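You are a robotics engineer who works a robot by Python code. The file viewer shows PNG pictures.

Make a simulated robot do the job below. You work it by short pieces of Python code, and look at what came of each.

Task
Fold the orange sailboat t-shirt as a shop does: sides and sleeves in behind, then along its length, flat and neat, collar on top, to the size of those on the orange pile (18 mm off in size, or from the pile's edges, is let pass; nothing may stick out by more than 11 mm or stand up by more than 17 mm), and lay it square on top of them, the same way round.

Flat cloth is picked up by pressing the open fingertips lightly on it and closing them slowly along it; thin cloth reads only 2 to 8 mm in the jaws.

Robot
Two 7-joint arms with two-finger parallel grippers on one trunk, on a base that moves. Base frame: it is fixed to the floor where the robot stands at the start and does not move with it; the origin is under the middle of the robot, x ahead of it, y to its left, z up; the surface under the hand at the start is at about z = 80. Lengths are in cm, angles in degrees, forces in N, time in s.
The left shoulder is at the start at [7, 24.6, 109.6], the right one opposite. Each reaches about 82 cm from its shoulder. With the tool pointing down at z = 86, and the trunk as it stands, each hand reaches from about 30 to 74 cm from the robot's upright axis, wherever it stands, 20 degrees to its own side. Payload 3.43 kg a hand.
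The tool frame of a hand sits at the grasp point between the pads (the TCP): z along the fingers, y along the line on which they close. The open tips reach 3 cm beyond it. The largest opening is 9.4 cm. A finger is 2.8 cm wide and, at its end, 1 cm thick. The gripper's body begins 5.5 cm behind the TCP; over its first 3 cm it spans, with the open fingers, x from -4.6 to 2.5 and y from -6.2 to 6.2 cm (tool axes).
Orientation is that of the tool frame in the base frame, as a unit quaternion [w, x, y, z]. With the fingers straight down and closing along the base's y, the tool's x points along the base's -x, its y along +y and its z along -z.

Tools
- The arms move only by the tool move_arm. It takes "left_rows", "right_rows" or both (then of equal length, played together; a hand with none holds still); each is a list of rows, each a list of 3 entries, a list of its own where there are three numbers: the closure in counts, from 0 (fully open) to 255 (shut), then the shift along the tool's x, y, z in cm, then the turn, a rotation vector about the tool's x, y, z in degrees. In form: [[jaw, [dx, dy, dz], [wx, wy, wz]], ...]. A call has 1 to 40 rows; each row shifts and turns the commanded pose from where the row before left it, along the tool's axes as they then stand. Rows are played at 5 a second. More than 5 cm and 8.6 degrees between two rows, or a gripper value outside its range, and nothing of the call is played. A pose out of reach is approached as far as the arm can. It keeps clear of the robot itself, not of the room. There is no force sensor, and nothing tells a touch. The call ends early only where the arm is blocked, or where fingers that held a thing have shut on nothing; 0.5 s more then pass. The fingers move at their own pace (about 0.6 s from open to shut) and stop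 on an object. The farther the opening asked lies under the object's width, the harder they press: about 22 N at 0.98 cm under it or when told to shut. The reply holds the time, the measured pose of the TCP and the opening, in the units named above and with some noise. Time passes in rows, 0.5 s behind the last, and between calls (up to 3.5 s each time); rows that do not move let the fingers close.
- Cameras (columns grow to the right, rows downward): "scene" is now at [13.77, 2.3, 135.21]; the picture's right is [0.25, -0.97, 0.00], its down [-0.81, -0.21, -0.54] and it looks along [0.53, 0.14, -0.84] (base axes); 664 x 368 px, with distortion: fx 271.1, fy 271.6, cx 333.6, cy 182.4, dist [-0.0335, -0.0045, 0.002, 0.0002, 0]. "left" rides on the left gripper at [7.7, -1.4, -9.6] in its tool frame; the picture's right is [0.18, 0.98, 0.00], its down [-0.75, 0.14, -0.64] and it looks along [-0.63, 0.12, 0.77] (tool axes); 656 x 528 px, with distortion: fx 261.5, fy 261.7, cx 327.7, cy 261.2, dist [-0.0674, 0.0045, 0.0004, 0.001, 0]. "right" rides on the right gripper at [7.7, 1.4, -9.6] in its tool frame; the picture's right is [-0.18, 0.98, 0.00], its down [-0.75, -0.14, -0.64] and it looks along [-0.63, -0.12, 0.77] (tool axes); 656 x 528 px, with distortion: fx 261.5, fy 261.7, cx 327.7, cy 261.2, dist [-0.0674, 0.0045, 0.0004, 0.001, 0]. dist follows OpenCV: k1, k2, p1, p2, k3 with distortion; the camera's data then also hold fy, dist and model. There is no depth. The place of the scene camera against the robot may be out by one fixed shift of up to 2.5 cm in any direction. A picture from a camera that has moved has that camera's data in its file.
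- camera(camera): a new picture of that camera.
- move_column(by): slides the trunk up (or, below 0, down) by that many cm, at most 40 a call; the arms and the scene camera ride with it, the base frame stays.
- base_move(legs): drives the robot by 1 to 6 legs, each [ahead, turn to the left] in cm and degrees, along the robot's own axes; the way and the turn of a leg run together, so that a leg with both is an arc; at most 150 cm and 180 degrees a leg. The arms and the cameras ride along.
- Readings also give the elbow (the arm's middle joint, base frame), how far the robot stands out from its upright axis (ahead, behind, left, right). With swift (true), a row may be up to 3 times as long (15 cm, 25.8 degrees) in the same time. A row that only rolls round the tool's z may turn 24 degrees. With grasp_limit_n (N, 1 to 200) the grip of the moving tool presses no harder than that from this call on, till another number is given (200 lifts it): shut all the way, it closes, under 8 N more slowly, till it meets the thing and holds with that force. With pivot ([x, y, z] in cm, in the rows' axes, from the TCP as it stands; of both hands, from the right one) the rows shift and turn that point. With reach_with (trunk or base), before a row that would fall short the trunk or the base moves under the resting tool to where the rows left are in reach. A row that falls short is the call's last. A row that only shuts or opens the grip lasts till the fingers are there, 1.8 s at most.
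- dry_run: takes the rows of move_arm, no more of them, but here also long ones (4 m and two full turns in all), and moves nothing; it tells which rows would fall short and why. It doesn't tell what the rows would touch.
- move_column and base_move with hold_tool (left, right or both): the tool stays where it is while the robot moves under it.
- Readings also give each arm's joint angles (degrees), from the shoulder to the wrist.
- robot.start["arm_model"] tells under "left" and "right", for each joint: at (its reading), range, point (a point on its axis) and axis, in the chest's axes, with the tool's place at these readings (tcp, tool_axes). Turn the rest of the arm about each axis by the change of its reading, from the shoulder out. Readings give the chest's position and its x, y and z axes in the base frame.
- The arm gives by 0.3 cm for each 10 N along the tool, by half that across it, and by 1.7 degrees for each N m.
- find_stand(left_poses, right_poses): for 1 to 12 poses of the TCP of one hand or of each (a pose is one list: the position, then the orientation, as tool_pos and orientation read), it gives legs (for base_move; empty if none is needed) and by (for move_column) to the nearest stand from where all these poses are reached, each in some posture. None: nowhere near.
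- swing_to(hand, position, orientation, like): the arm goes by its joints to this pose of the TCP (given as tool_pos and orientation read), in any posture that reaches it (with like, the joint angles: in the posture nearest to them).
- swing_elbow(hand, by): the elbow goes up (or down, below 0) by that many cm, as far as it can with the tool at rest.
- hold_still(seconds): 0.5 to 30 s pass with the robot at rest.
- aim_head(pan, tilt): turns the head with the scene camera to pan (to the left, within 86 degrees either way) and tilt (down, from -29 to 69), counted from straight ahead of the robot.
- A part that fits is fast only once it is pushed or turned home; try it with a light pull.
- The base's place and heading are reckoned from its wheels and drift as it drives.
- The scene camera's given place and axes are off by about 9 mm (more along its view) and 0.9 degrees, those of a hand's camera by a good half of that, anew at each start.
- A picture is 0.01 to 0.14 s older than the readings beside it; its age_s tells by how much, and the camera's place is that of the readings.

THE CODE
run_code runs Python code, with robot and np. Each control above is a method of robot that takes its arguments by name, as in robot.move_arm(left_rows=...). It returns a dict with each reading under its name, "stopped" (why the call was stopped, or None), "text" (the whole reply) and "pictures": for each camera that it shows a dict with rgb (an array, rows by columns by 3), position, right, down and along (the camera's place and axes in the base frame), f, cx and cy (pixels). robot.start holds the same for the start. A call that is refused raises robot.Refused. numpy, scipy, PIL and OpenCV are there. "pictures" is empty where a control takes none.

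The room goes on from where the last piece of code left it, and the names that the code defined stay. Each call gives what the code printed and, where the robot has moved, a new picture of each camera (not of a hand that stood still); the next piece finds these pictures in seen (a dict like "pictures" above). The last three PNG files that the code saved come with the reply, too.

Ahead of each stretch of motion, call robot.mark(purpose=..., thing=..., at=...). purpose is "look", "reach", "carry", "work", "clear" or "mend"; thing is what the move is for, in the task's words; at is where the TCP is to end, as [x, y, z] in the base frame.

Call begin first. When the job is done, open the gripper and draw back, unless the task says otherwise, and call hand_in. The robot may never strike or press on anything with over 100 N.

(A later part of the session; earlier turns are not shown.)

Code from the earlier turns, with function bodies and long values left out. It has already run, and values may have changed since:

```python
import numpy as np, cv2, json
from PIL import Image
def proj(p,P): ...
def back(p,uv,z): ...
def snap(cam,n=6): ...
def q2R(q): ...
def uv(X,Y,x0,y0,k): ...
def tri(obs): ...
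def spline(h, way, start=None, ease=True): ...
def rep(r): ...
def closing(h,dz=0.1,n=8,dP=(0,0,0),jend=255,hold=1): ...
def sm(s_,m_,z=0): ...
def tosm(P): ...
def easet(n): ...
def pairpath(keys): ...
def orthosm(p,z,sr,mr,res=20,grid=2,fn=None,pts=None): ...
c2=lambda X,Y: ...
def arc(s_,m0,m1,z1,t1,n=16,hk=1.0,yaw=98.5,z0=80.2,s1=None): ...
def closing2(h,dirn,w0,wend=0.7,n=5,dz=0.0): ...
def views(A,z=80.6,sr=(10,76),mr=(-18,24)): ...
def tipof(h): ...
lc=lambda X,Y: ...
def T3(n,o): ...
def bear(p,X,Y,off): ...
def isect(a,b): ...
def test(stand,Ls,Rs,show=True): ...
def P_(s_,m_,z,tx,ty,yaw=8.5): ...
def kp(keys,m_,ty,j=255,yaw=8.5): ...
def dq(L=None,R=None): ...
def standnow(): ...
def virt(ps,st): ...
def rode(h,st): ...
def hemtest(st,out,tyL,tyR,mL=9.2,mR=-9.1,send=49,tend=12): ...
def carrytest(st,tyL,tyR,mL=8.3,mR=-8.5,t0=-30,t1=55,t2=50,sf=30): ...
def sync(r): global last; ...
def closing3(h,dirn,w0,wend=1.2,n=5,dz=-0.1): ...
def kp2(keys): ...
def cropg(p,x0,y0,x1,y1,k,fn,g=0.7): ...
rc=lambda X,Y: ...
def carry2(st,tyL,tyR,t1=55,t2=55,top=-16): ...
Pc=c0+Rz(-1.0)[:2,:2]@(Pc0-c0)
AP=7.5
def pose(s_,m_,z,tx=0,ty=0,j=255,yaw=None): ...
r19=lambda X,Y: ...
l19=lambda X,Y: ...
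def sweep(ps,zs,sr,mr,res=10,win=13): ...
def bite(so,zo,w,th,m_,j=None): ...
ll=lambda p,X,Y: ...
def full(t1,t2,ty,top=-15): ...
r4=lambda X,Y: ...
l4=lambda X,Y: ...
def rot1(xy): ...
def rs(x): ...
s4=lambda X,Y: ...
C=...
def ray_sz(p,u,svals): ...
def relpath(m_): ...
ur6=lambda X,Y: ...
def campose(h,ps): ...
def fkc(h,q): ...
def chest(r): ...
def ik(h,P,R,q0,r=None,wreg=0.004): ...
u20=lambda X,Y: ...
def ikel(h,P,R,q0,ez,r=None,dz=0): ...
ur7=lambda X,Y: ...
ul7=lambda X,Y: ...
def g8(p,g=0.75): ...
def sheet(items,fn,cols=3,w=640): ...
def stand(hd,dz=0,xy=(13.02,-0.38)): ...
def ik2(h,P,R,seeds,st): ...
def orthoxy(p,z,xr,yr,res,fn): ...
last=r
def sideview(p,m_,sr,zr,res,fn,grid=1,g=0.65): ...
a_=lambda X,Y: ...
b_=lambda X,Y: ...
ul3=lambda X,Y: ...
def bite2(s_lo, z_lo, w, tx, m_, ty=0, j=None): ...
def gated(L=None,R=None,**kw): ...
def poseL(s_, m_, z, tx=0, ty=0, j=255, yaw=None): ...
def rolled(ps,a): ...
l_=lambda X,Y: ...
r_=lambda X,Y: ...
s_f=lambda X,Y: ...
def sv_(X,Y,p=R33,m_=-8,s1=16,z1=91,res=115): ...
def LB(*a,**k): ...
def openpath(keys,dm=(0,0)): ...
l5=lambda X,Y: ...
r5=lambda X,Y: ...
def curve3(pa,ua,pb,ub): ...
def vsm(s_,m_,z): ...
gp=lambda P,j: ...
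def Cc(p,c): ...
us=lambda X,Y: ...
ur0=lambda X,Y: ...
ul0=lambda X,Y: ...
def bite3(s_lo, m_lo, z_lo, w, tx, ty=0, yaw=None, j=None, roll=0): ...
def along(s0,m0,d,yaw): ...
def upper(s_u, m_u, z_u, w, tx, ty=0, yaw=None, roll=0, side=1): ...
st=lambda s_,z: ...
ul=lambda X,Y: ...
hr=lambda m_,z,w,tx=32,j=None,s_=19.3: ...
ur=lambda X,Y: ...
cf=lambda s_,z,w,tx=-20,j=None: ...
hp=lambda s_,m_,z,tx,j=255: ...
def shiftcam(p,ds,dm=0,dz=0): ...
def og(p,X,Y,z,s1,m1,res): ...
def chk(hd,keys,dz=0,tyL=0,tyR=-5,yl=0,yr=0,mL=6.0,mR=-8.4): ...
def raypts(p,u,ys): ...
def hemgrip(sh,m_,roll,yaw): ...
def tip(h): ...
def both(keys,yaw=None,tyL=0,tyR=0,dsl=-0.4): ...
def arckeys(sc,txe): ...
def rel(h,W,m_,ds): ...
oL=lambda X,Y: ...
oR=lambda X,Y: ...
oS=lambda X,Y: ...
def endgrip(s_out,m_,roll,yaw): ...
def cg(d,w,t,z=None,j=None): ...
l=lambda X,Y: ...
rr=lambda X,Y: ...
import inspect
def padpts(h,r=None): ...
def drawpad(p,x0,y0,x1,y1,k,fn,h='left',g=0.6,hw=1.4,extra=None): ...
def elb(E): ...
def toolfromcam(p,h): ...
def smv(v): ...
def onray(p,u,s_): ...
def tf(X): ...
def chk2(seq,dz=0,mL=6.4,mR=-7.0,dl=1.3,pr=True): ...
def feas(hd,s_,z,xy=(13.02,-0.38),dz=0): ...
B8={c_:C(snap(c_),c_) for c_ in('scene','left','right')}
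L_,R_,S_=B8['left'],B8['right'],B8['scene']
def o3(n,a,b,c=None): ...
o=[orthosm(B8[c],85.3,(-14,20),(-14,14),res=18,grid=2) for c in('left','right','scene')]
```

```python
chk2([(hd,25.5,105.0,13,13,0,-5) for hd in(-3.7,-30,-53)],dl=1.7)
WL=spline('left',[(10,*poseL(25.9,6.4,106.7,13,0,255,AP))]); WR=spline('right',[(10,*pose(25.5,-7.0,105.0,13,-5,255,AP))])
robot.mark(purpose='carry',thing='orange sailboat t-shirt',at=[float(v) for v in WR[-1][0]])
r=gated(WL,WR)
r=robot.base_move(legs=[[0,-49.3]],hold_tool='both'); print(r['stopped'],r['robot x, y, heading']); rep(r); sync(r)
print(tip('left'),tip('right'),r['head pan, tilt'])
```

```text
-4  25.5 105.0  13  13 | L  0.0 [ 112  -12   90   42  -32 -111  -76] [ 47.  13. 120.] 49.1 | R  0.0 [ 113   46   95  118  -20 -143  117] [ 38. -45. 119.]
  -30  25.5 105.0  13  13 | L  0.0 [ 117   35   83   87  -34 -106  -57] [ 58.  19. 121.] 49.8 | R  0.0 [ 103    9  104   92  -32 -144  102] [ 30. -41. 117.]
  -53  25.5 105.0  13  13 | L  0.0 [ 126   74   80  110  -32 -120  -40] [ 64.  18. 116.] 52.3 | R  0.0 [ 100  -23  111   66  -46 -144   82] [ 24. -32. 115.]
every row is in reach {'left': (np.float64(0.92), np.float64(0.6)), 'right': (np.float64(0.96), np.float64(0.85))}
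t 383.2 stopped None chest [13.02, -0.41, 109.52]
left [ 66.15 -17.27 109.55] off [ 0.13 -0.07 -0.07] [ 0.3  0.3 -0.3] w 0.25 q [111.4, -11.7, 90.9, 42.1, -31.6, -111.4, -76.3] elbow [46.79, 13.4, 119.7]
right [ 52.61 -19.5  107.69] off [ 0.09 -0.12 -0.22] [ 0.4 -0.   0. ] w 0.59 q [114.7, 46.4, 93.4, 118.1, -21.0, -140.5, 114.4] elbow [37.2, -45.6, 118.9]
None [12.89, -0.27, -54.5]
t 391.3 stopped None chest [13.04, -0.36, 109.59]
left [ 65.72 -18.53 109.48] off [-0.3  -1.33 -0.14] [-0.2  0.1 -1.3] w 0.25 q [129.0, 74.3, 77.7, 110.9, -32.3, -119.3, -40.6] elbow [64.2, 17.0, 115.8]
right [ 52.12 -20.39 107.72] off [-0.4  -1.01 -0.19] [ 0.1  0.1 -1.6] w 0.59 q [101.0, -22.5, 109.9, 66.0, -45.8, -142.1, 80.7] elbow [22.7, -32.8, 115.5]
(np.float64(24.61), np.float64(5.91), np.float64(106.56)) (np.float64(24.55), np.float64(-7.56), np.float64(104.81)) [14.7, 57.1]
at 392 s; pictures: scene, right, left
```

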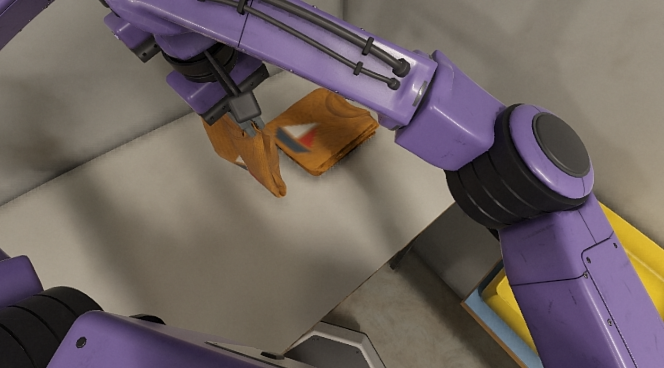

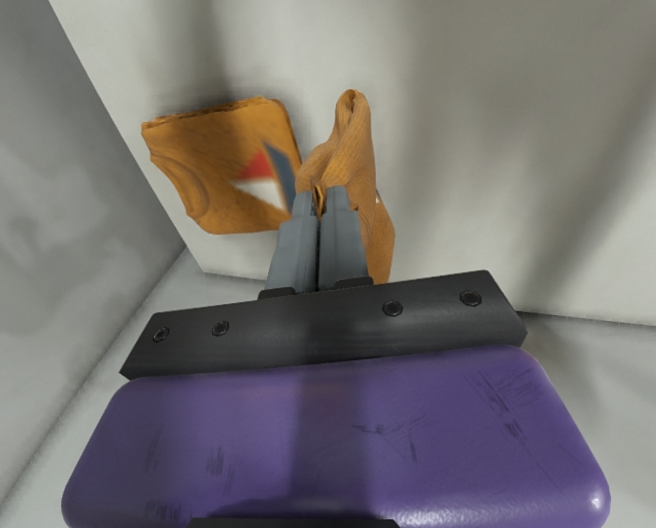

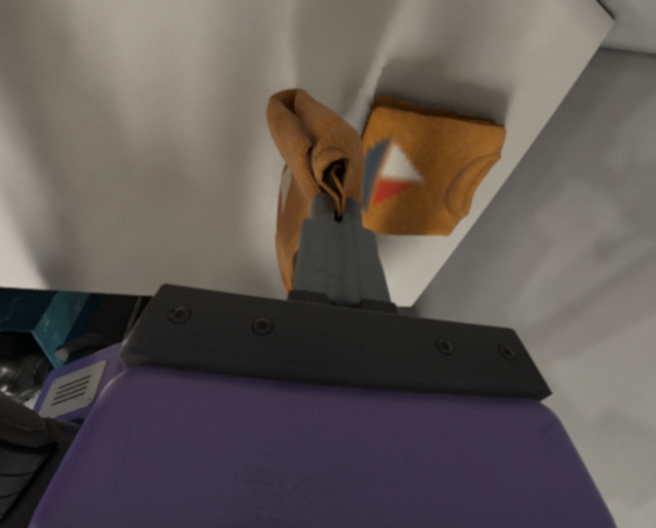

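```python
B9={c_:C(snap(c_),c_) for c_ in('scene','left','right')}
L_,R_,S_=B9['left'],B9['right'],B9['scene']
o=[orthosm(B9[c],85.3,(-14,20),(-14,14),res=18,grid=2) for c in('left','right','scene')]
Image.fromarray(np.hstack(o)).save('o.png')
cropg(S_,190,70,400,220,8,'s.png',0.6)
a=np.hstack([cv2.resize(g8(L_,0.55)[70:300,240:400],None,fx=5,fy=5,interpolation=cv2.INTER_CUBIC),cv2.resize(g8(R_,0.55)[70:300,270:430],None,fx=5,fy=5,interpolation=cv2.INTER_CUBIC)]); Image.fromarray(a).save('lr.png')
```

```text
at 392 s; pictures: o.png, s.png, lr.png
```

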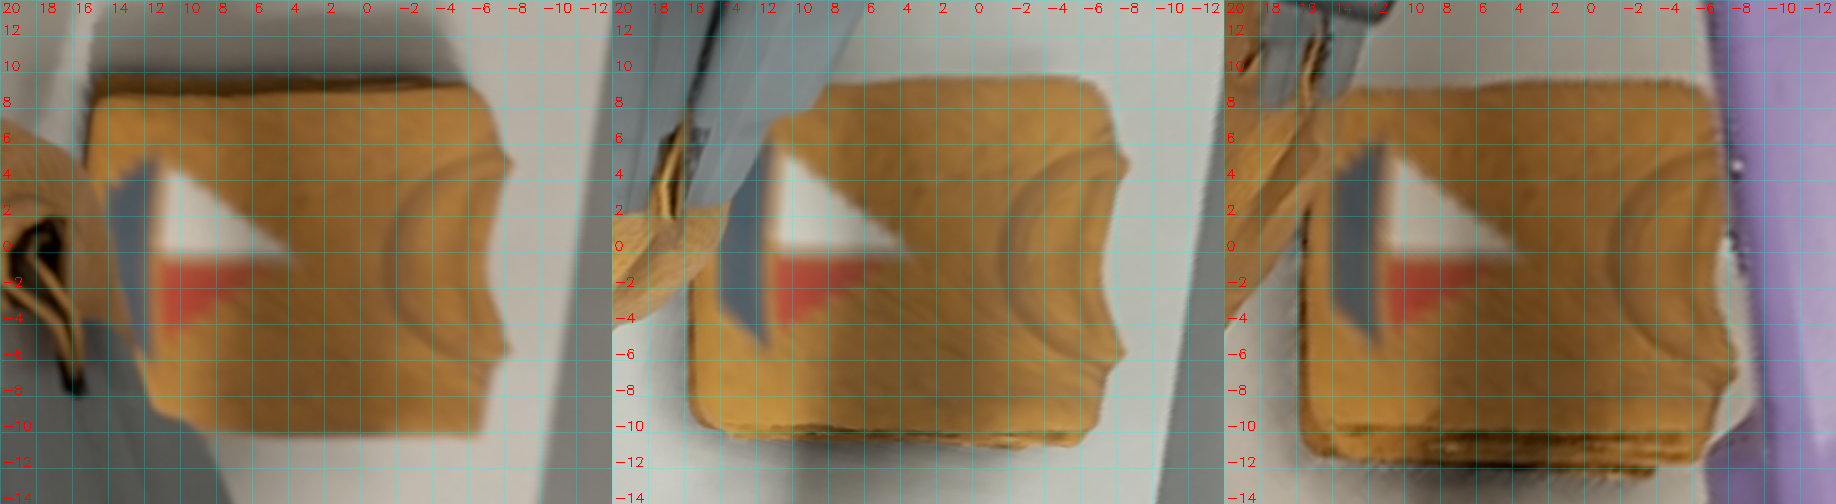

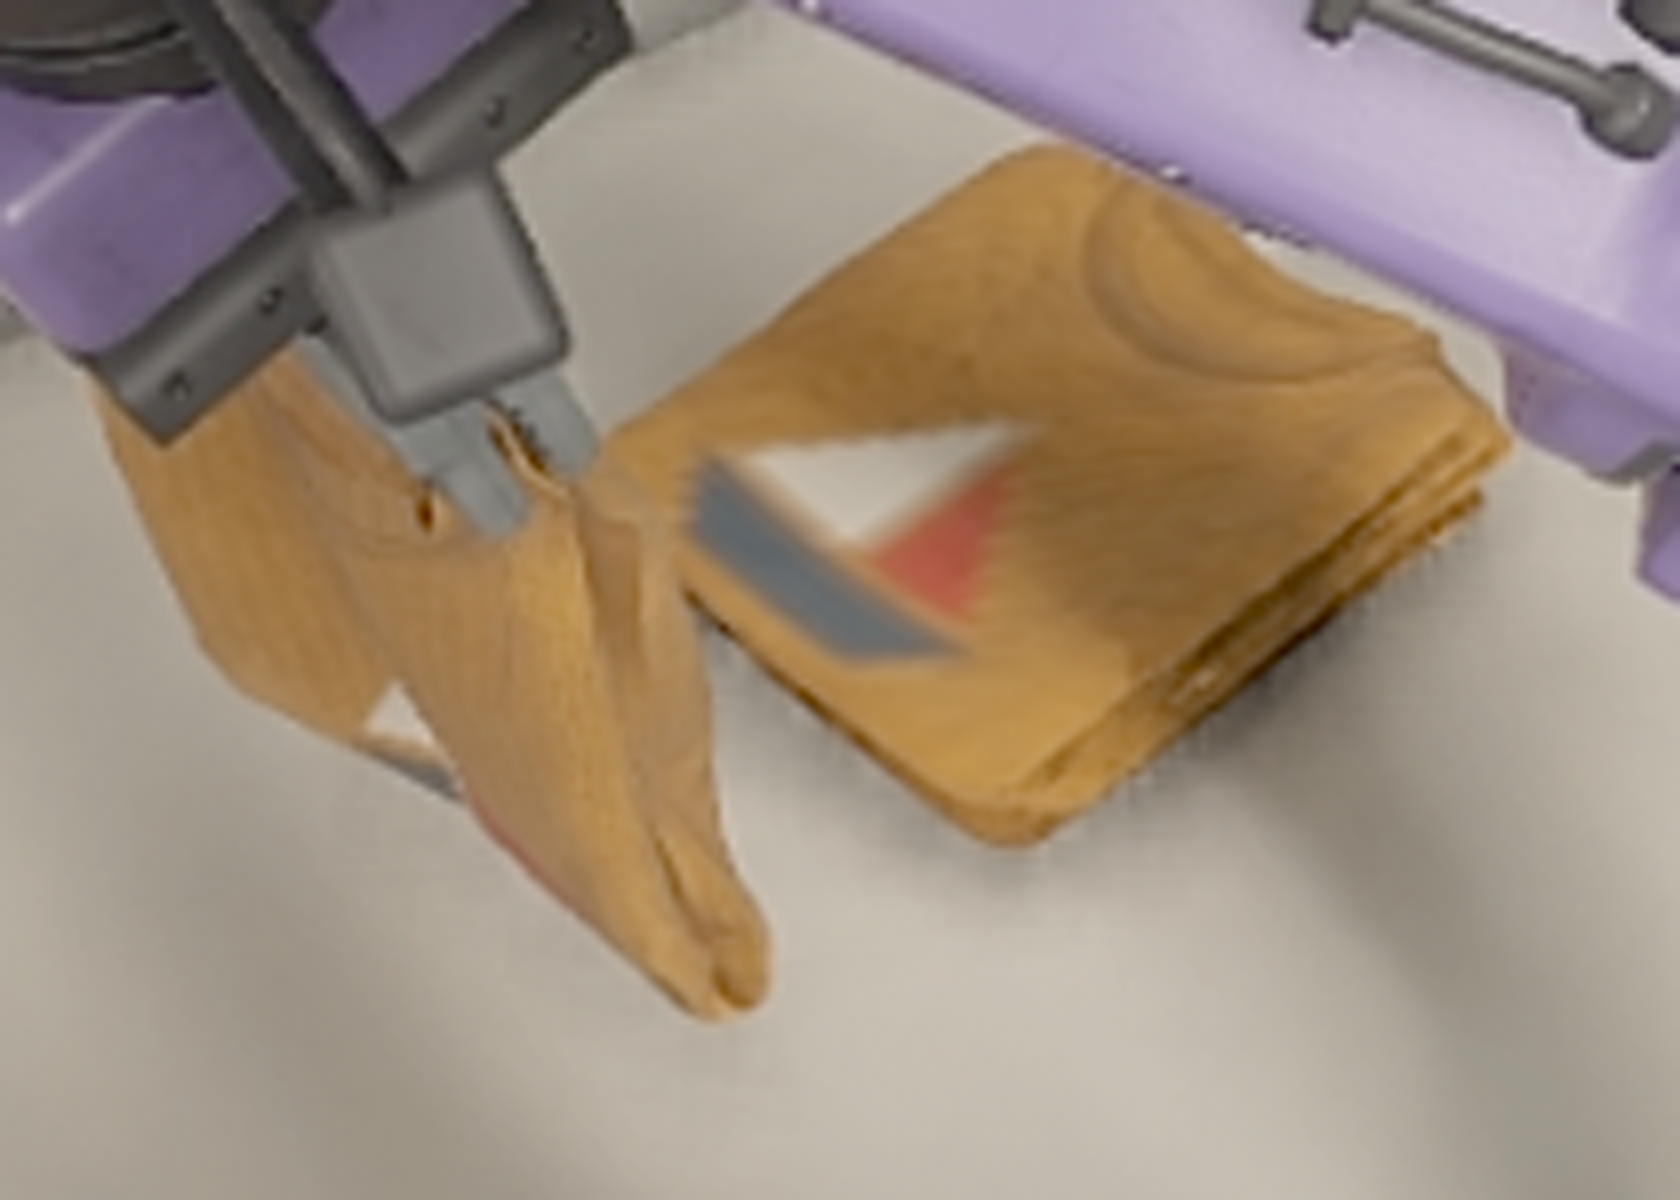

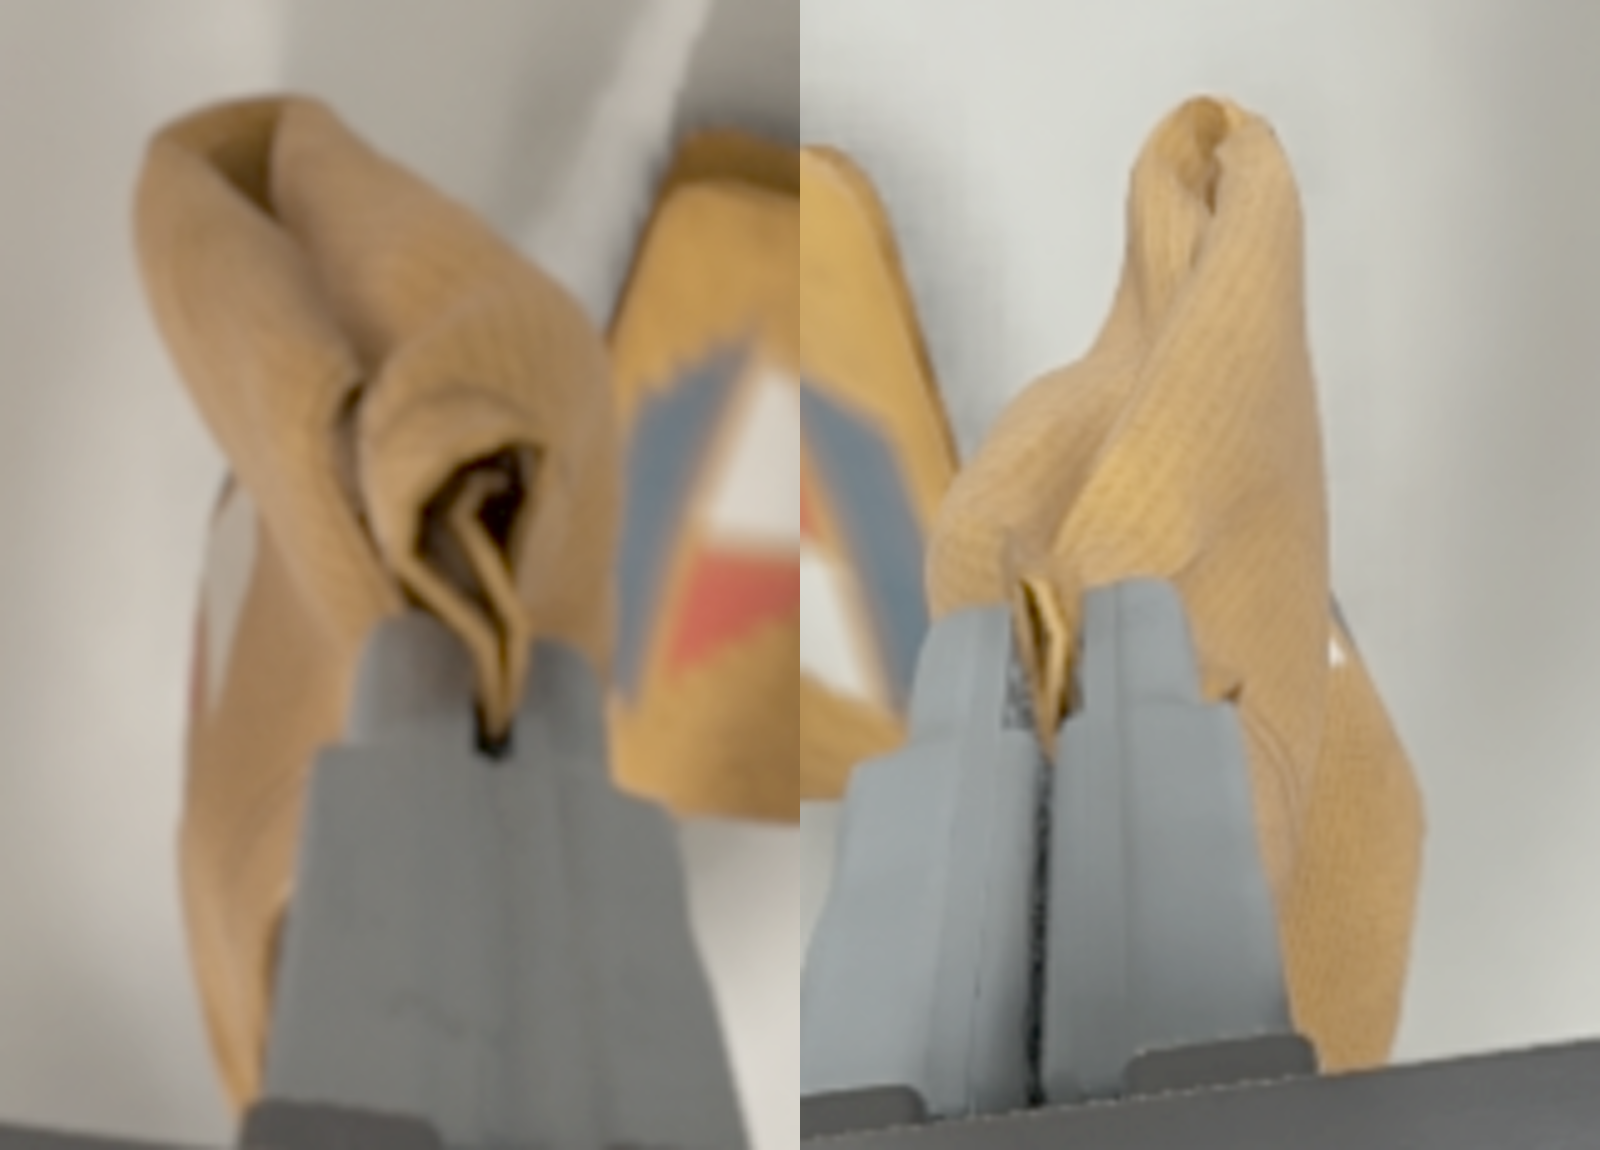

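```python
def o3(n,a,b,z=85.3):
    T3(n,[og(L_,a[0],a[1],z,20,14,18),og(R_,b[0]-612,b[1],z,20,14,18)])
o3('far tip',(517,165),(1131,165)); o3('near tip',(515,351),(1127,353)); o3('sail top',(295,259),(912,255))
T3('near fold',[(R_,uv(412,96,270,70,5)),(S_,uv(725,1021,190,70,8))])
for sc in[(205,655),(240,688)]:
  for lf in[(160,135),(230,100),(300,95)]:
    T3(f'far fold {sc}{lf}',[(L_,uv(*lf,240,70,5)),(S_,uv(*sc,190,70,8))])
# check of scene camera on the right fingertip
print(proj(S_,np.array(last['right_tool_pos'])+3*q2R(last['right_orientation'])[:,2]), uv(545,510,190,70,8))
im=sideview(S_,0,(10,36),(80,110),20,None)
def frontview(p,s_,mr,zr,res,g=0.6):
    ms=np.arange(mr[1],mr[0],-1/res); zs=np.arange(zr[1],zr[0],-1/res); Z_,M_=np.meshgrid(zs,ms,indexing='ij'); a=np.radians(AP)
    X=Pc[0]-s_*np.sin(a)+M_*np.cos(a); Y=Pc[1]+s_*np.cos(a)+M_*np.sin(a)
    u=proj(p,np.stack([X,Y,Z_],-1)).astype(np.float32)
    o=np.ascontiguousarray(cv2.remap(g8(p,g),u[...,0],u[...,1],cv2.INTER_CUBIC)); gg=o.copy()
    for z in range(int(zr[0]),int(zr[1])+1,2):
        r_=int((zr[1]-z)*res); cv2.line(gg,(0,r_),(o.shape[1],r_),(0,255,255),1); cv2.putText(o,str(z),(2,r_-2),0,0.5,(255,0,0),1)
    for m_ in range(int(mr[0]),int(mr[1])+1,2):
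        c=int((mr[1]-m_)*res); cv2.line(gg,(c,0),(c,o.shape[0]),(0,255,255),1); cv2.putText(o,str(m_),(c+2,14),0,0.5,(255,0,0),1)
    return cv2.addWeighted(o,.82,gg,.18,0)
print(tosm(S_['position']))
Image.fromarray(np.hstack([frontview(S_,s_,(-14,14),(78,110),24) for s_ in(25.5,27)])).save('f.png')
```

```text
far tip [-8.77  4.81] z 85.3 err 0.2
near tip [-8.74 -5.58] z 85.19 err 0.1
sail top [ 3.68 -0.32] z 85.56 err 0.7
near fold [23.76 -8.94] z 84.52 err 2.1
far fold (205, 655)(160, 135) [26.97  8.33] z 87.88 err 0.3
far fold (205, 655)(230, 100) [26.15  9.12] z 87.06 err 6.2
far fold (205, 655)(300, 95) [25.39  9.42] z 86.85 err 12.8
far fold (240, 688)(160, 135) [26.74  8.08] z 86.34 err 0.9
far fold (240, 688)(230, 100) [25.87  8.9 ] z 85.43 err 5.0
far fold (240, 688)(300, 95) [25.07  9.22] z 85.19 err 11.6
[251.18372093 125.81833273] (257.625, 133.25)
[ 37.83561637 -35.51505027]
at 392 s; pictures: f.png
```

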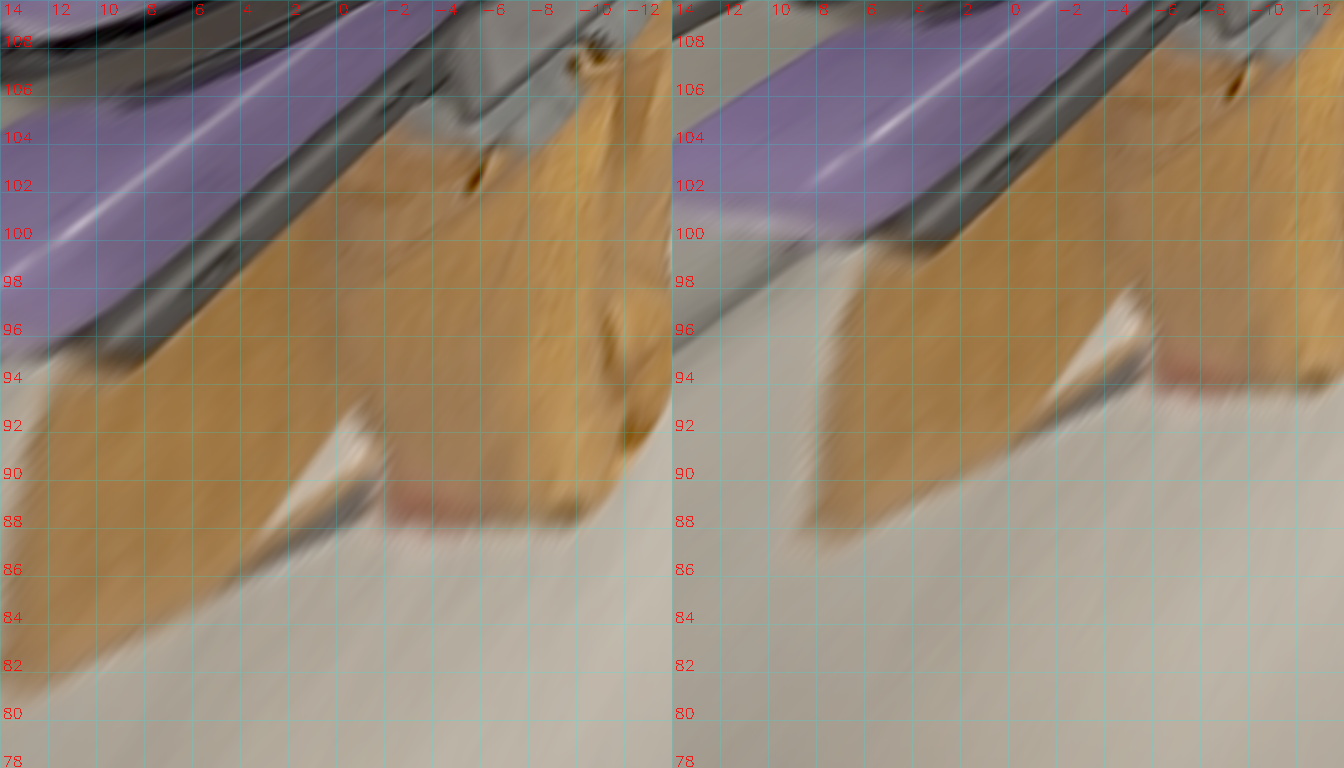

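```python
qL0=np.array(last['left_joint angles'],float); qR0=np.array(last['right_joint angles'],float)
def feas2(s_,z,mL=5.55,mR=-7.9,qmin=19):
    out=[]
    for h,m_,f,q0 in(('left',mL,poseL,np.array([98,10,80,35,-45,-105,-70.])),('right',mR,pose,np.array([98,-15,88,30,-30,-120,20.]))):
        best=[]
        for ty in(0,-5,-10,-15):
            for tx in range(-24,31,3):
                a=f(s_,m_,z,tx,ty,255,AP); q,e,_=ik(h,a[0],a[1],q0)
                if e<0.05 and q[3]>qmin: best.append((ty,tx)); break
        out.append(best)
    print(s_,z,'L(ty,tx)',out[0],'R',out[1])
for s_,z in((15,102.5),(10.5,101.5),(6,98.5),(2,95),(-1,91.5),(-3.7,88.4),(-7,88)): feas2(s_,z)
```

```text
15 102.5 L(ty,tx) [(0, -24), (-5, -24), (-10, -24), (-15, -24)] R [(0, -24), (-5, -24), (-10, -24), (-15, -24)]
10.5 101.5 L(ty,tx) [(0, -24), (-5, -24), (-10, -24), (-15, -24)] R [(0, -15), (-5, -24), (-10, -24), (-15, -24)]
6 98.5 L(ty,tx) [(0, -18), (-5, -21), (-10, -21), (-15, -24)] R [(0, -6), (-5, -15), (-10, -24), (-15, -24)]
2 95 L(ty,tx) [(0, -9), (-5, -9), (-10, -12), (-15, -15)] R [(0, 3), (-5, -6), (-10, -15), (-15, -21)]
-1 91.5 L(ty,tx) [(0, 0), (-5, -3), (-10, -6), (-15, -6)] R [(0, 9), (-5, 0), (-10, -6), (-15, -15)]
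-3.7 88.4 L(ty,tx) [(0, 6), (-5, 3), (-10, 3), (-15, 0)] R [(0, 15), (-5, 6), (-10, 0), (-15, -6)]
-7 88 L(ty,tx) [(0, 15), (-5, 12), (-10, 12), (-15, 9)] R [(0, 24), (-5, 15), (-10, 9), (-15, 3)]
at 392 s; pictures: none, as the robot has not moved
```

```python
K=[(6,19.0,103.3,4,0.9),(11,14.3,102.3,-3,0.5),(16,10.0,101.0,-8,0.4),(21,5.8,98.3,-8,0.3),(26,2.0,95.0,-4,0.2),(32,-0.9,91.8,2,0.1)]
WL=spline('left',[(k,*poseL(s_,5.55,z+dl,tx,0,255,AP)) for k,s_,z,tx,dl in K]); WR=spline('right',[(k,*pose(s_,-7.9,z,tx,-6,255,AP)) for k,s_,z,tx,dl in K])
robot.mark(purpose='carry',thing='orange sailboat t-shirt (onto the orange pile)',at=[float(v) for v in WR[-1][0]])
r=gated(WL,WR)
B10={c_:C(snap(c_),c_) for c_ in('scene','left','right')}
cropg(B10['scene'],230,40,430,200,8,'s.png',0.6)
cropg(B10['left'],0,0,500,330,3,'l2.png',0.55)
cropg(B10['right'],156,0,656,330,3,'r2.png',0.55)
```

```text
every row is in reach {'left': (np.float64(1.15), np.float64(1.64)), 'right': (np.float64(1.1), np.float64(1.61))}
t 398.6 stopped None chest [13.03, -0.39, 109.65]
left [ 68.76 -44.46  94.88] off [ 0.01 -0.02 -0.02] [ 0.2  0.  -0. ] w 0.25 q [99.8, 14.4, 72.8, 36.8, -39.0, -105.5, -64.1] elbow [57.3, -12.3, 113.7]
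right [ 55.17 -46.21  94.78] off [ 0.07  0.03 -0.  ] [ 0.3 -0.   0.3] w 0.53 q [89.0, -13.6, 106.0, 31.6, -68.0, -111.3, 18.1] elbow [20.9, -37.2, 110.0]
at 401 s; pictures: scene, right, left, s.png, l2.png, r2.png
```

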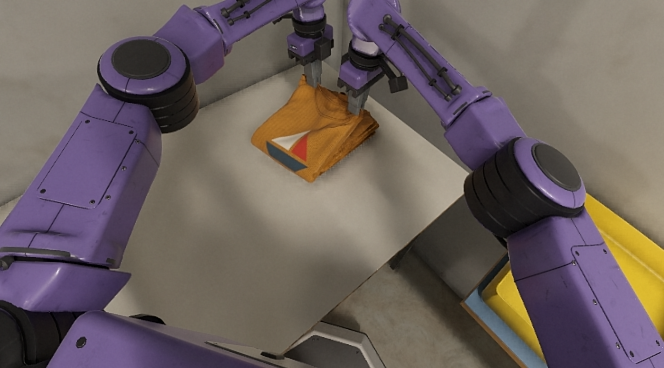

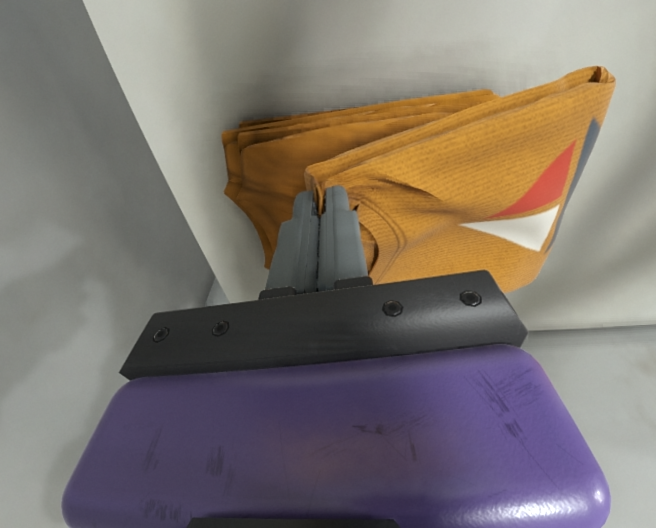

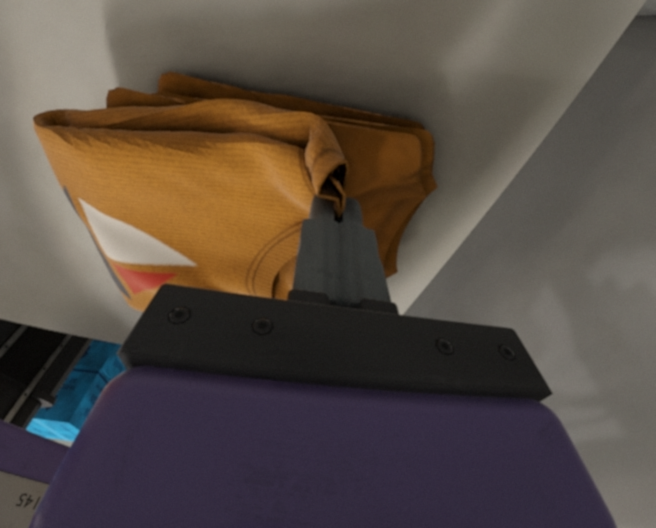

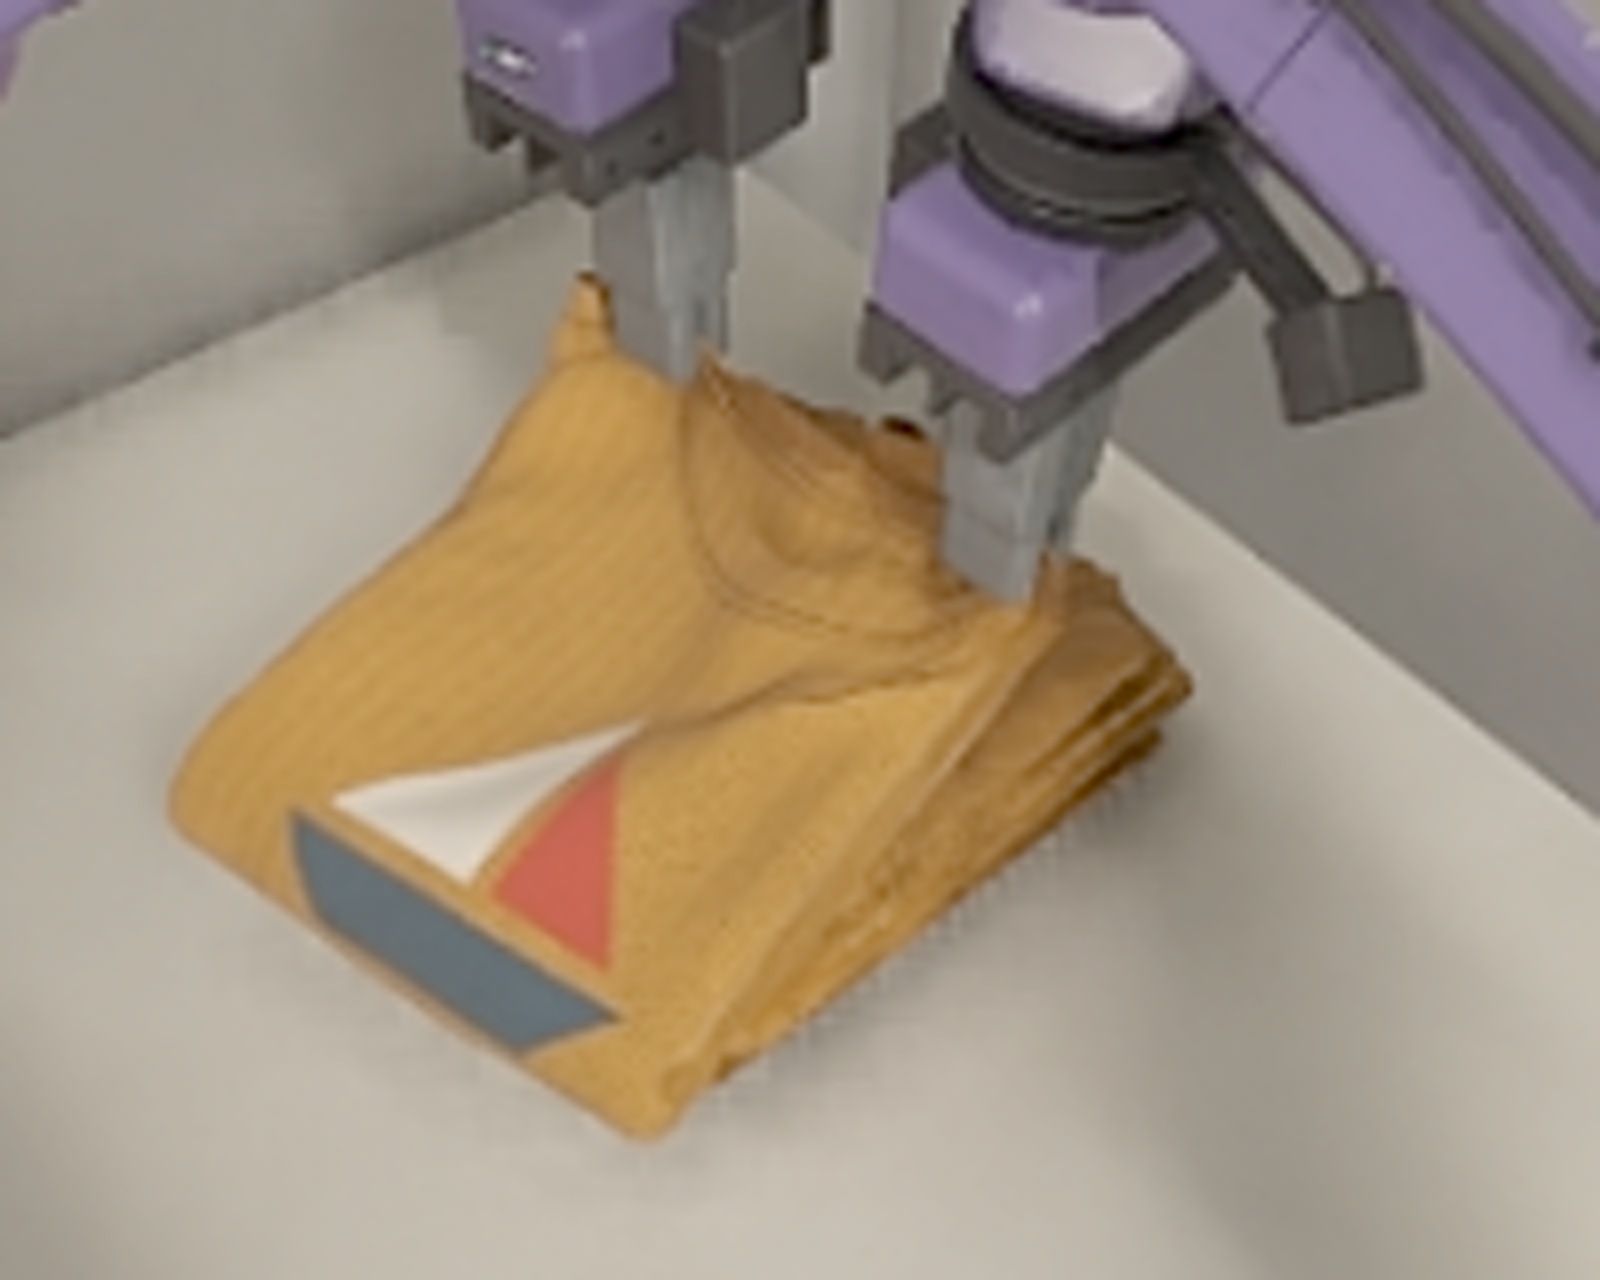

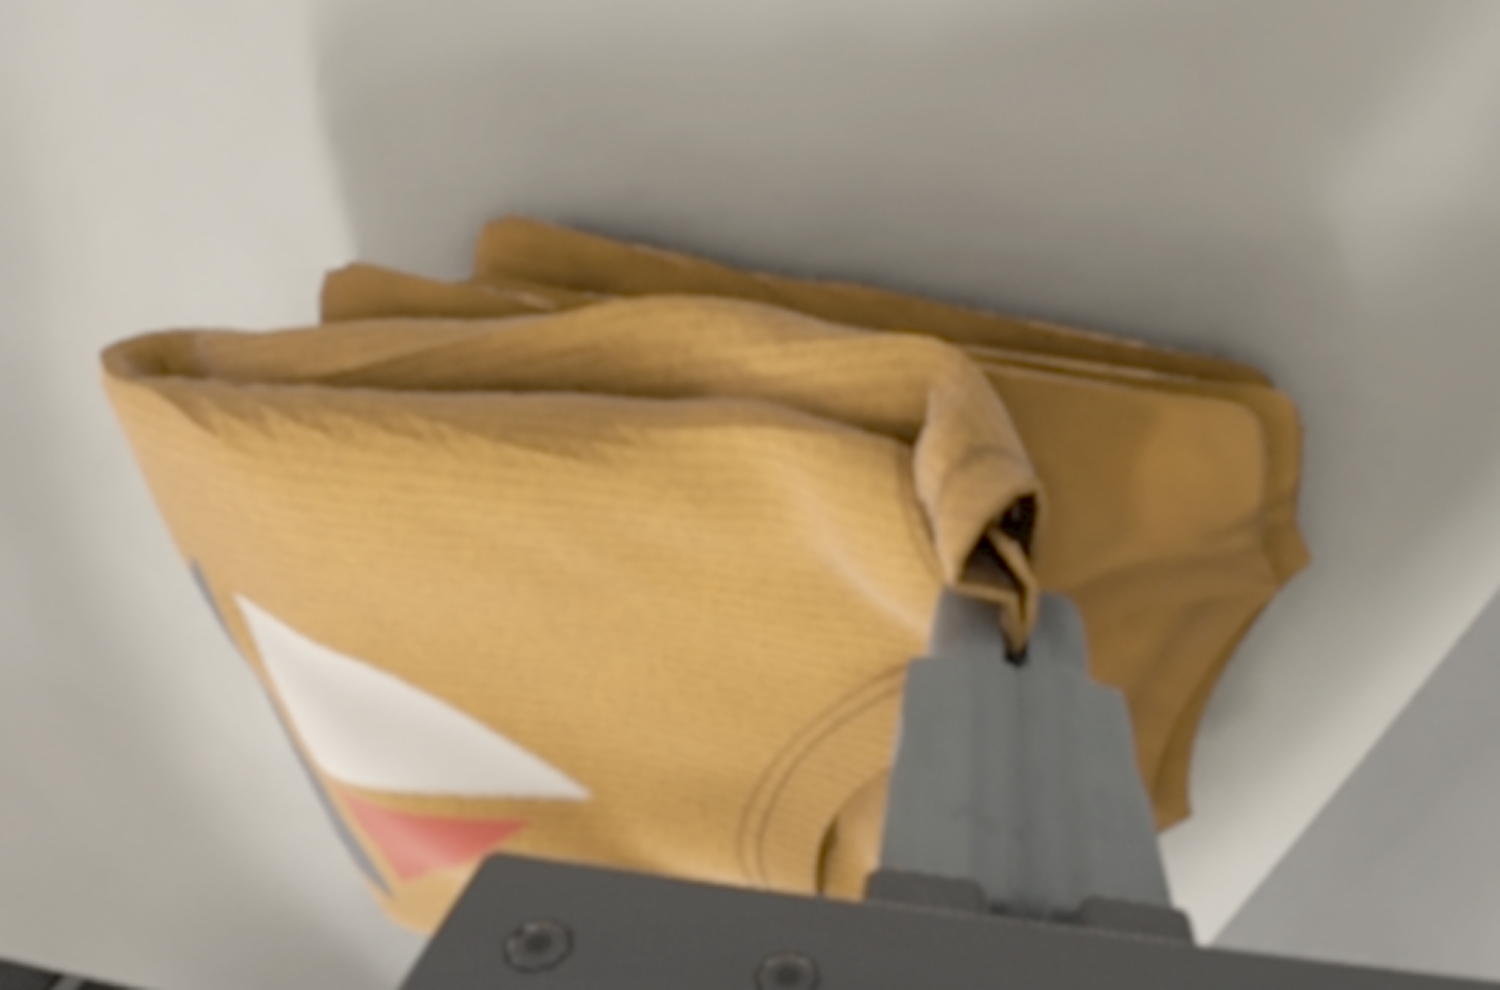

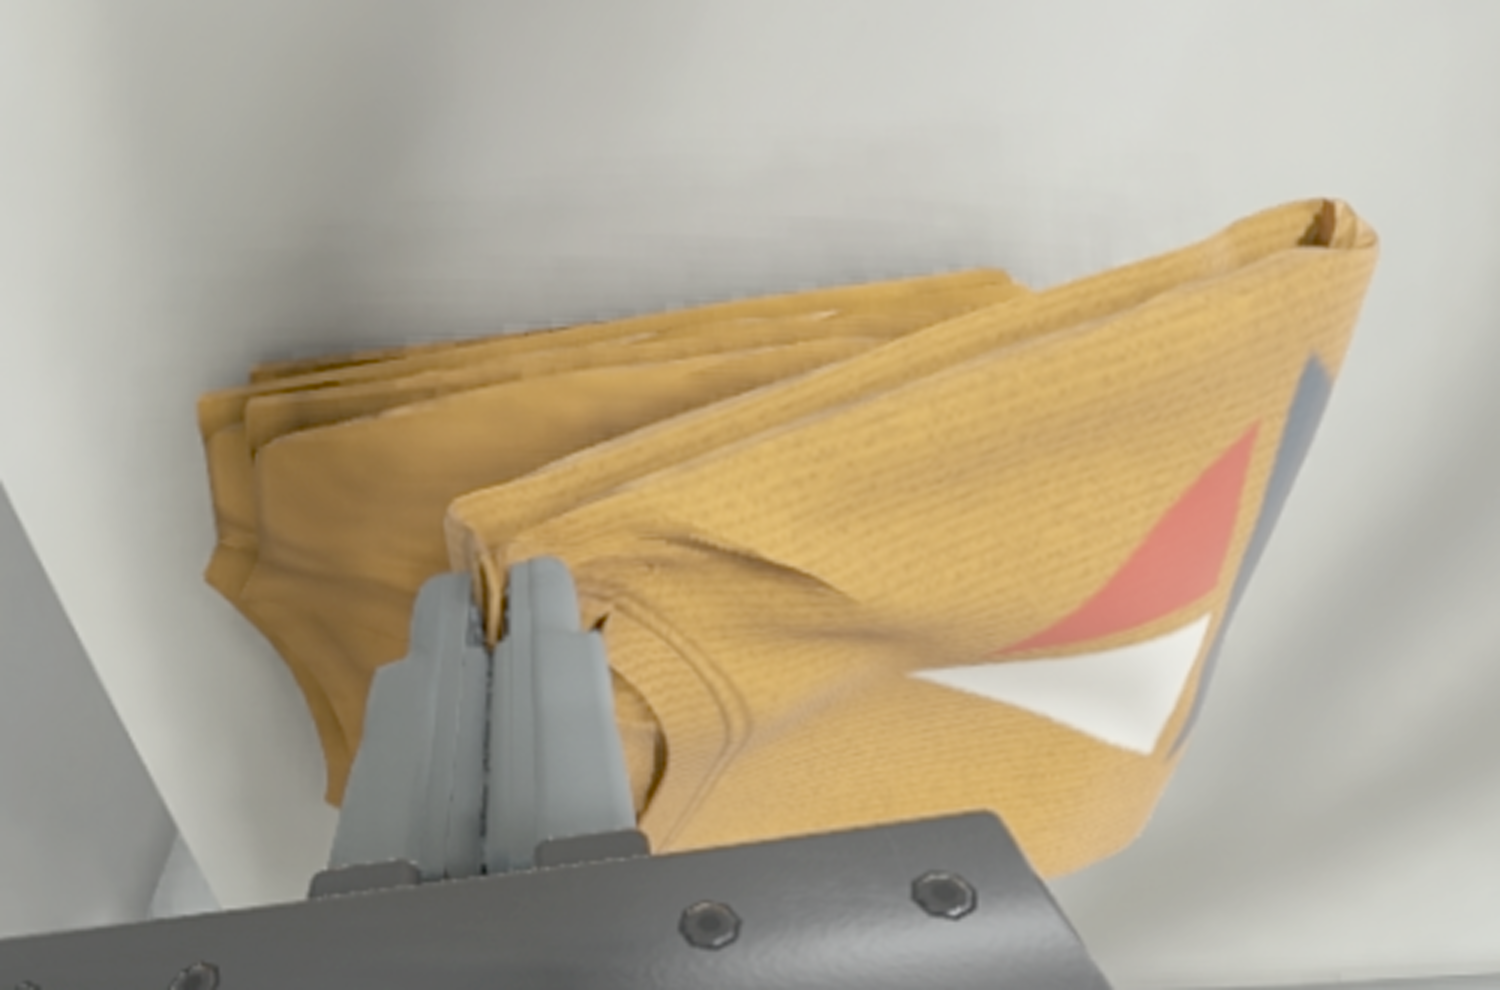

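```python
L_,R_,S_=B10['left'],B10['right'],B10['scene']
ul=lambda x,y:(L_,uv(x,y,0,0,3)); ur=lambda x,y:(R_,uv(x,y,156,0,3)); us=lambda x,y:(S_,uv(x,y,230,40,8))
pts={'sailtop':((593,797),(905,673),(645,722)),'sailfar':((235,592),(1150,753),(332,802)),'rednear':((403,881),(1258,420),(608,970)),'hullnear':((393,897),(1314,351),(624,1018)),'pile near tip':((1190,816),(205,578),None)}
for n,(a,b,c) in pts.items():
    X,e=tri([ul(*a),ur(*b)]); print(n,tosm(X).round(2),X[2].round(2),np.abs(e).max(), None if c is None else (np.array(us(*c)[1])-proj(S_,X)).round(2))
T3('near fold',[ur(1378,240),us(645,1140)]); T3('far fold',[ul(102,358),us(168,808)])
T3('far fold LR',[ul(102,358),ur(1130,845)])
T3('near fold LR',[ul(400,922),ur(1378,240)])
for z in(86,87,88): print(z,'near',tosm(back(R_,np.array([ur(1378,240)[1]]),z)[0]).round(1),'far',tosm(back(L_,np.array([ul(102,358)[1]]),z)[0]).round(1))
```

```text
sailtop [ 8.33 -2.63] 88.57 0.3 [-0.9   1.02]
sailfar [16.29  2.  ] 88.17 0.0 [-0.38  1.18]
rednear [15.11 -7.89] 87.91 0.2 [-0.57  0.63]
hullnear [15.93 -9.12] 87.63 0.5 [0.04 0.39]
pile near tip [-10.96  -5.34] 82.88 0.6 None
near fold [ 17.62 -11.05] z 86.0 err 7.3
far fold [19.12  6.47] z 86.38 err 1.2
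far fold LR [17.62  6.92] z 87.87 err 0.8
near fold LR [ 16.53 -11.03] z 87.22 err 2.2
86 near [ 17.8 -10.6] far [19.4  6.3]
87 near [ 16.9 -10.9] far [18.4  6.6]
88 near [ 16.  -11.3] far [17.4  7. ]
at 401 s; pictures: none, as the robot has not moved
```

```python
WL=spline('left',[(8,*poseL(-3.6,5.55,91.4,7,0,255,AP))]); WR=spline('right',[(8,*pose(-1.6,-7.8,90.9,4,-6,255,AP))])
robot.mark(purpose='carry',thing='orange sailboat t-shirt (square it on the pile)',at=[float(v) for v in WL[-1][0]])
r=gated(WL,WR)
B11={c_:C(snap(c_),c_) for c_ in('scene','left','right')}
cropg(B11['scene'],230,40,430,200,8,'s.png',0.6)
cropg(B11['left'],0,0,500,330,3,'l2.png',0.55)
cropg(B11['right'],156,0,656,330,3,'r2.png',0.55)
```

```text
every row is in reach {'left': (np.float64(0.39), np.float64(0.79)), 'right': (np.float64(0.17), np.float64(0.31))}
t 402.8 stopped None chest [13.01, -0.41, 109.51]
left [ 69.04 -46.87  94.39] off [-0.02 -0.01  0.01] [ 0.3 -0.1 -0.1] w 0.25 q [98.1, 10.8, 73.4, 30.3, -41.2, -99.6, -69.5] elbow [56.0, -13.6, 112.8]
right [ 55.32 -46.81  93.85] off [ 0.04  0.01 -0.03] [ 0.1 -0.   0.3] w 0.53 q [87.8, -13.7, 106.9, 31.8, -72.4, -109.9, 17.2] elbow [20.9, -37.1, 109.3]
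at 403 s; pictures: scene, right, left, s.png, l2.png, r2.png
```

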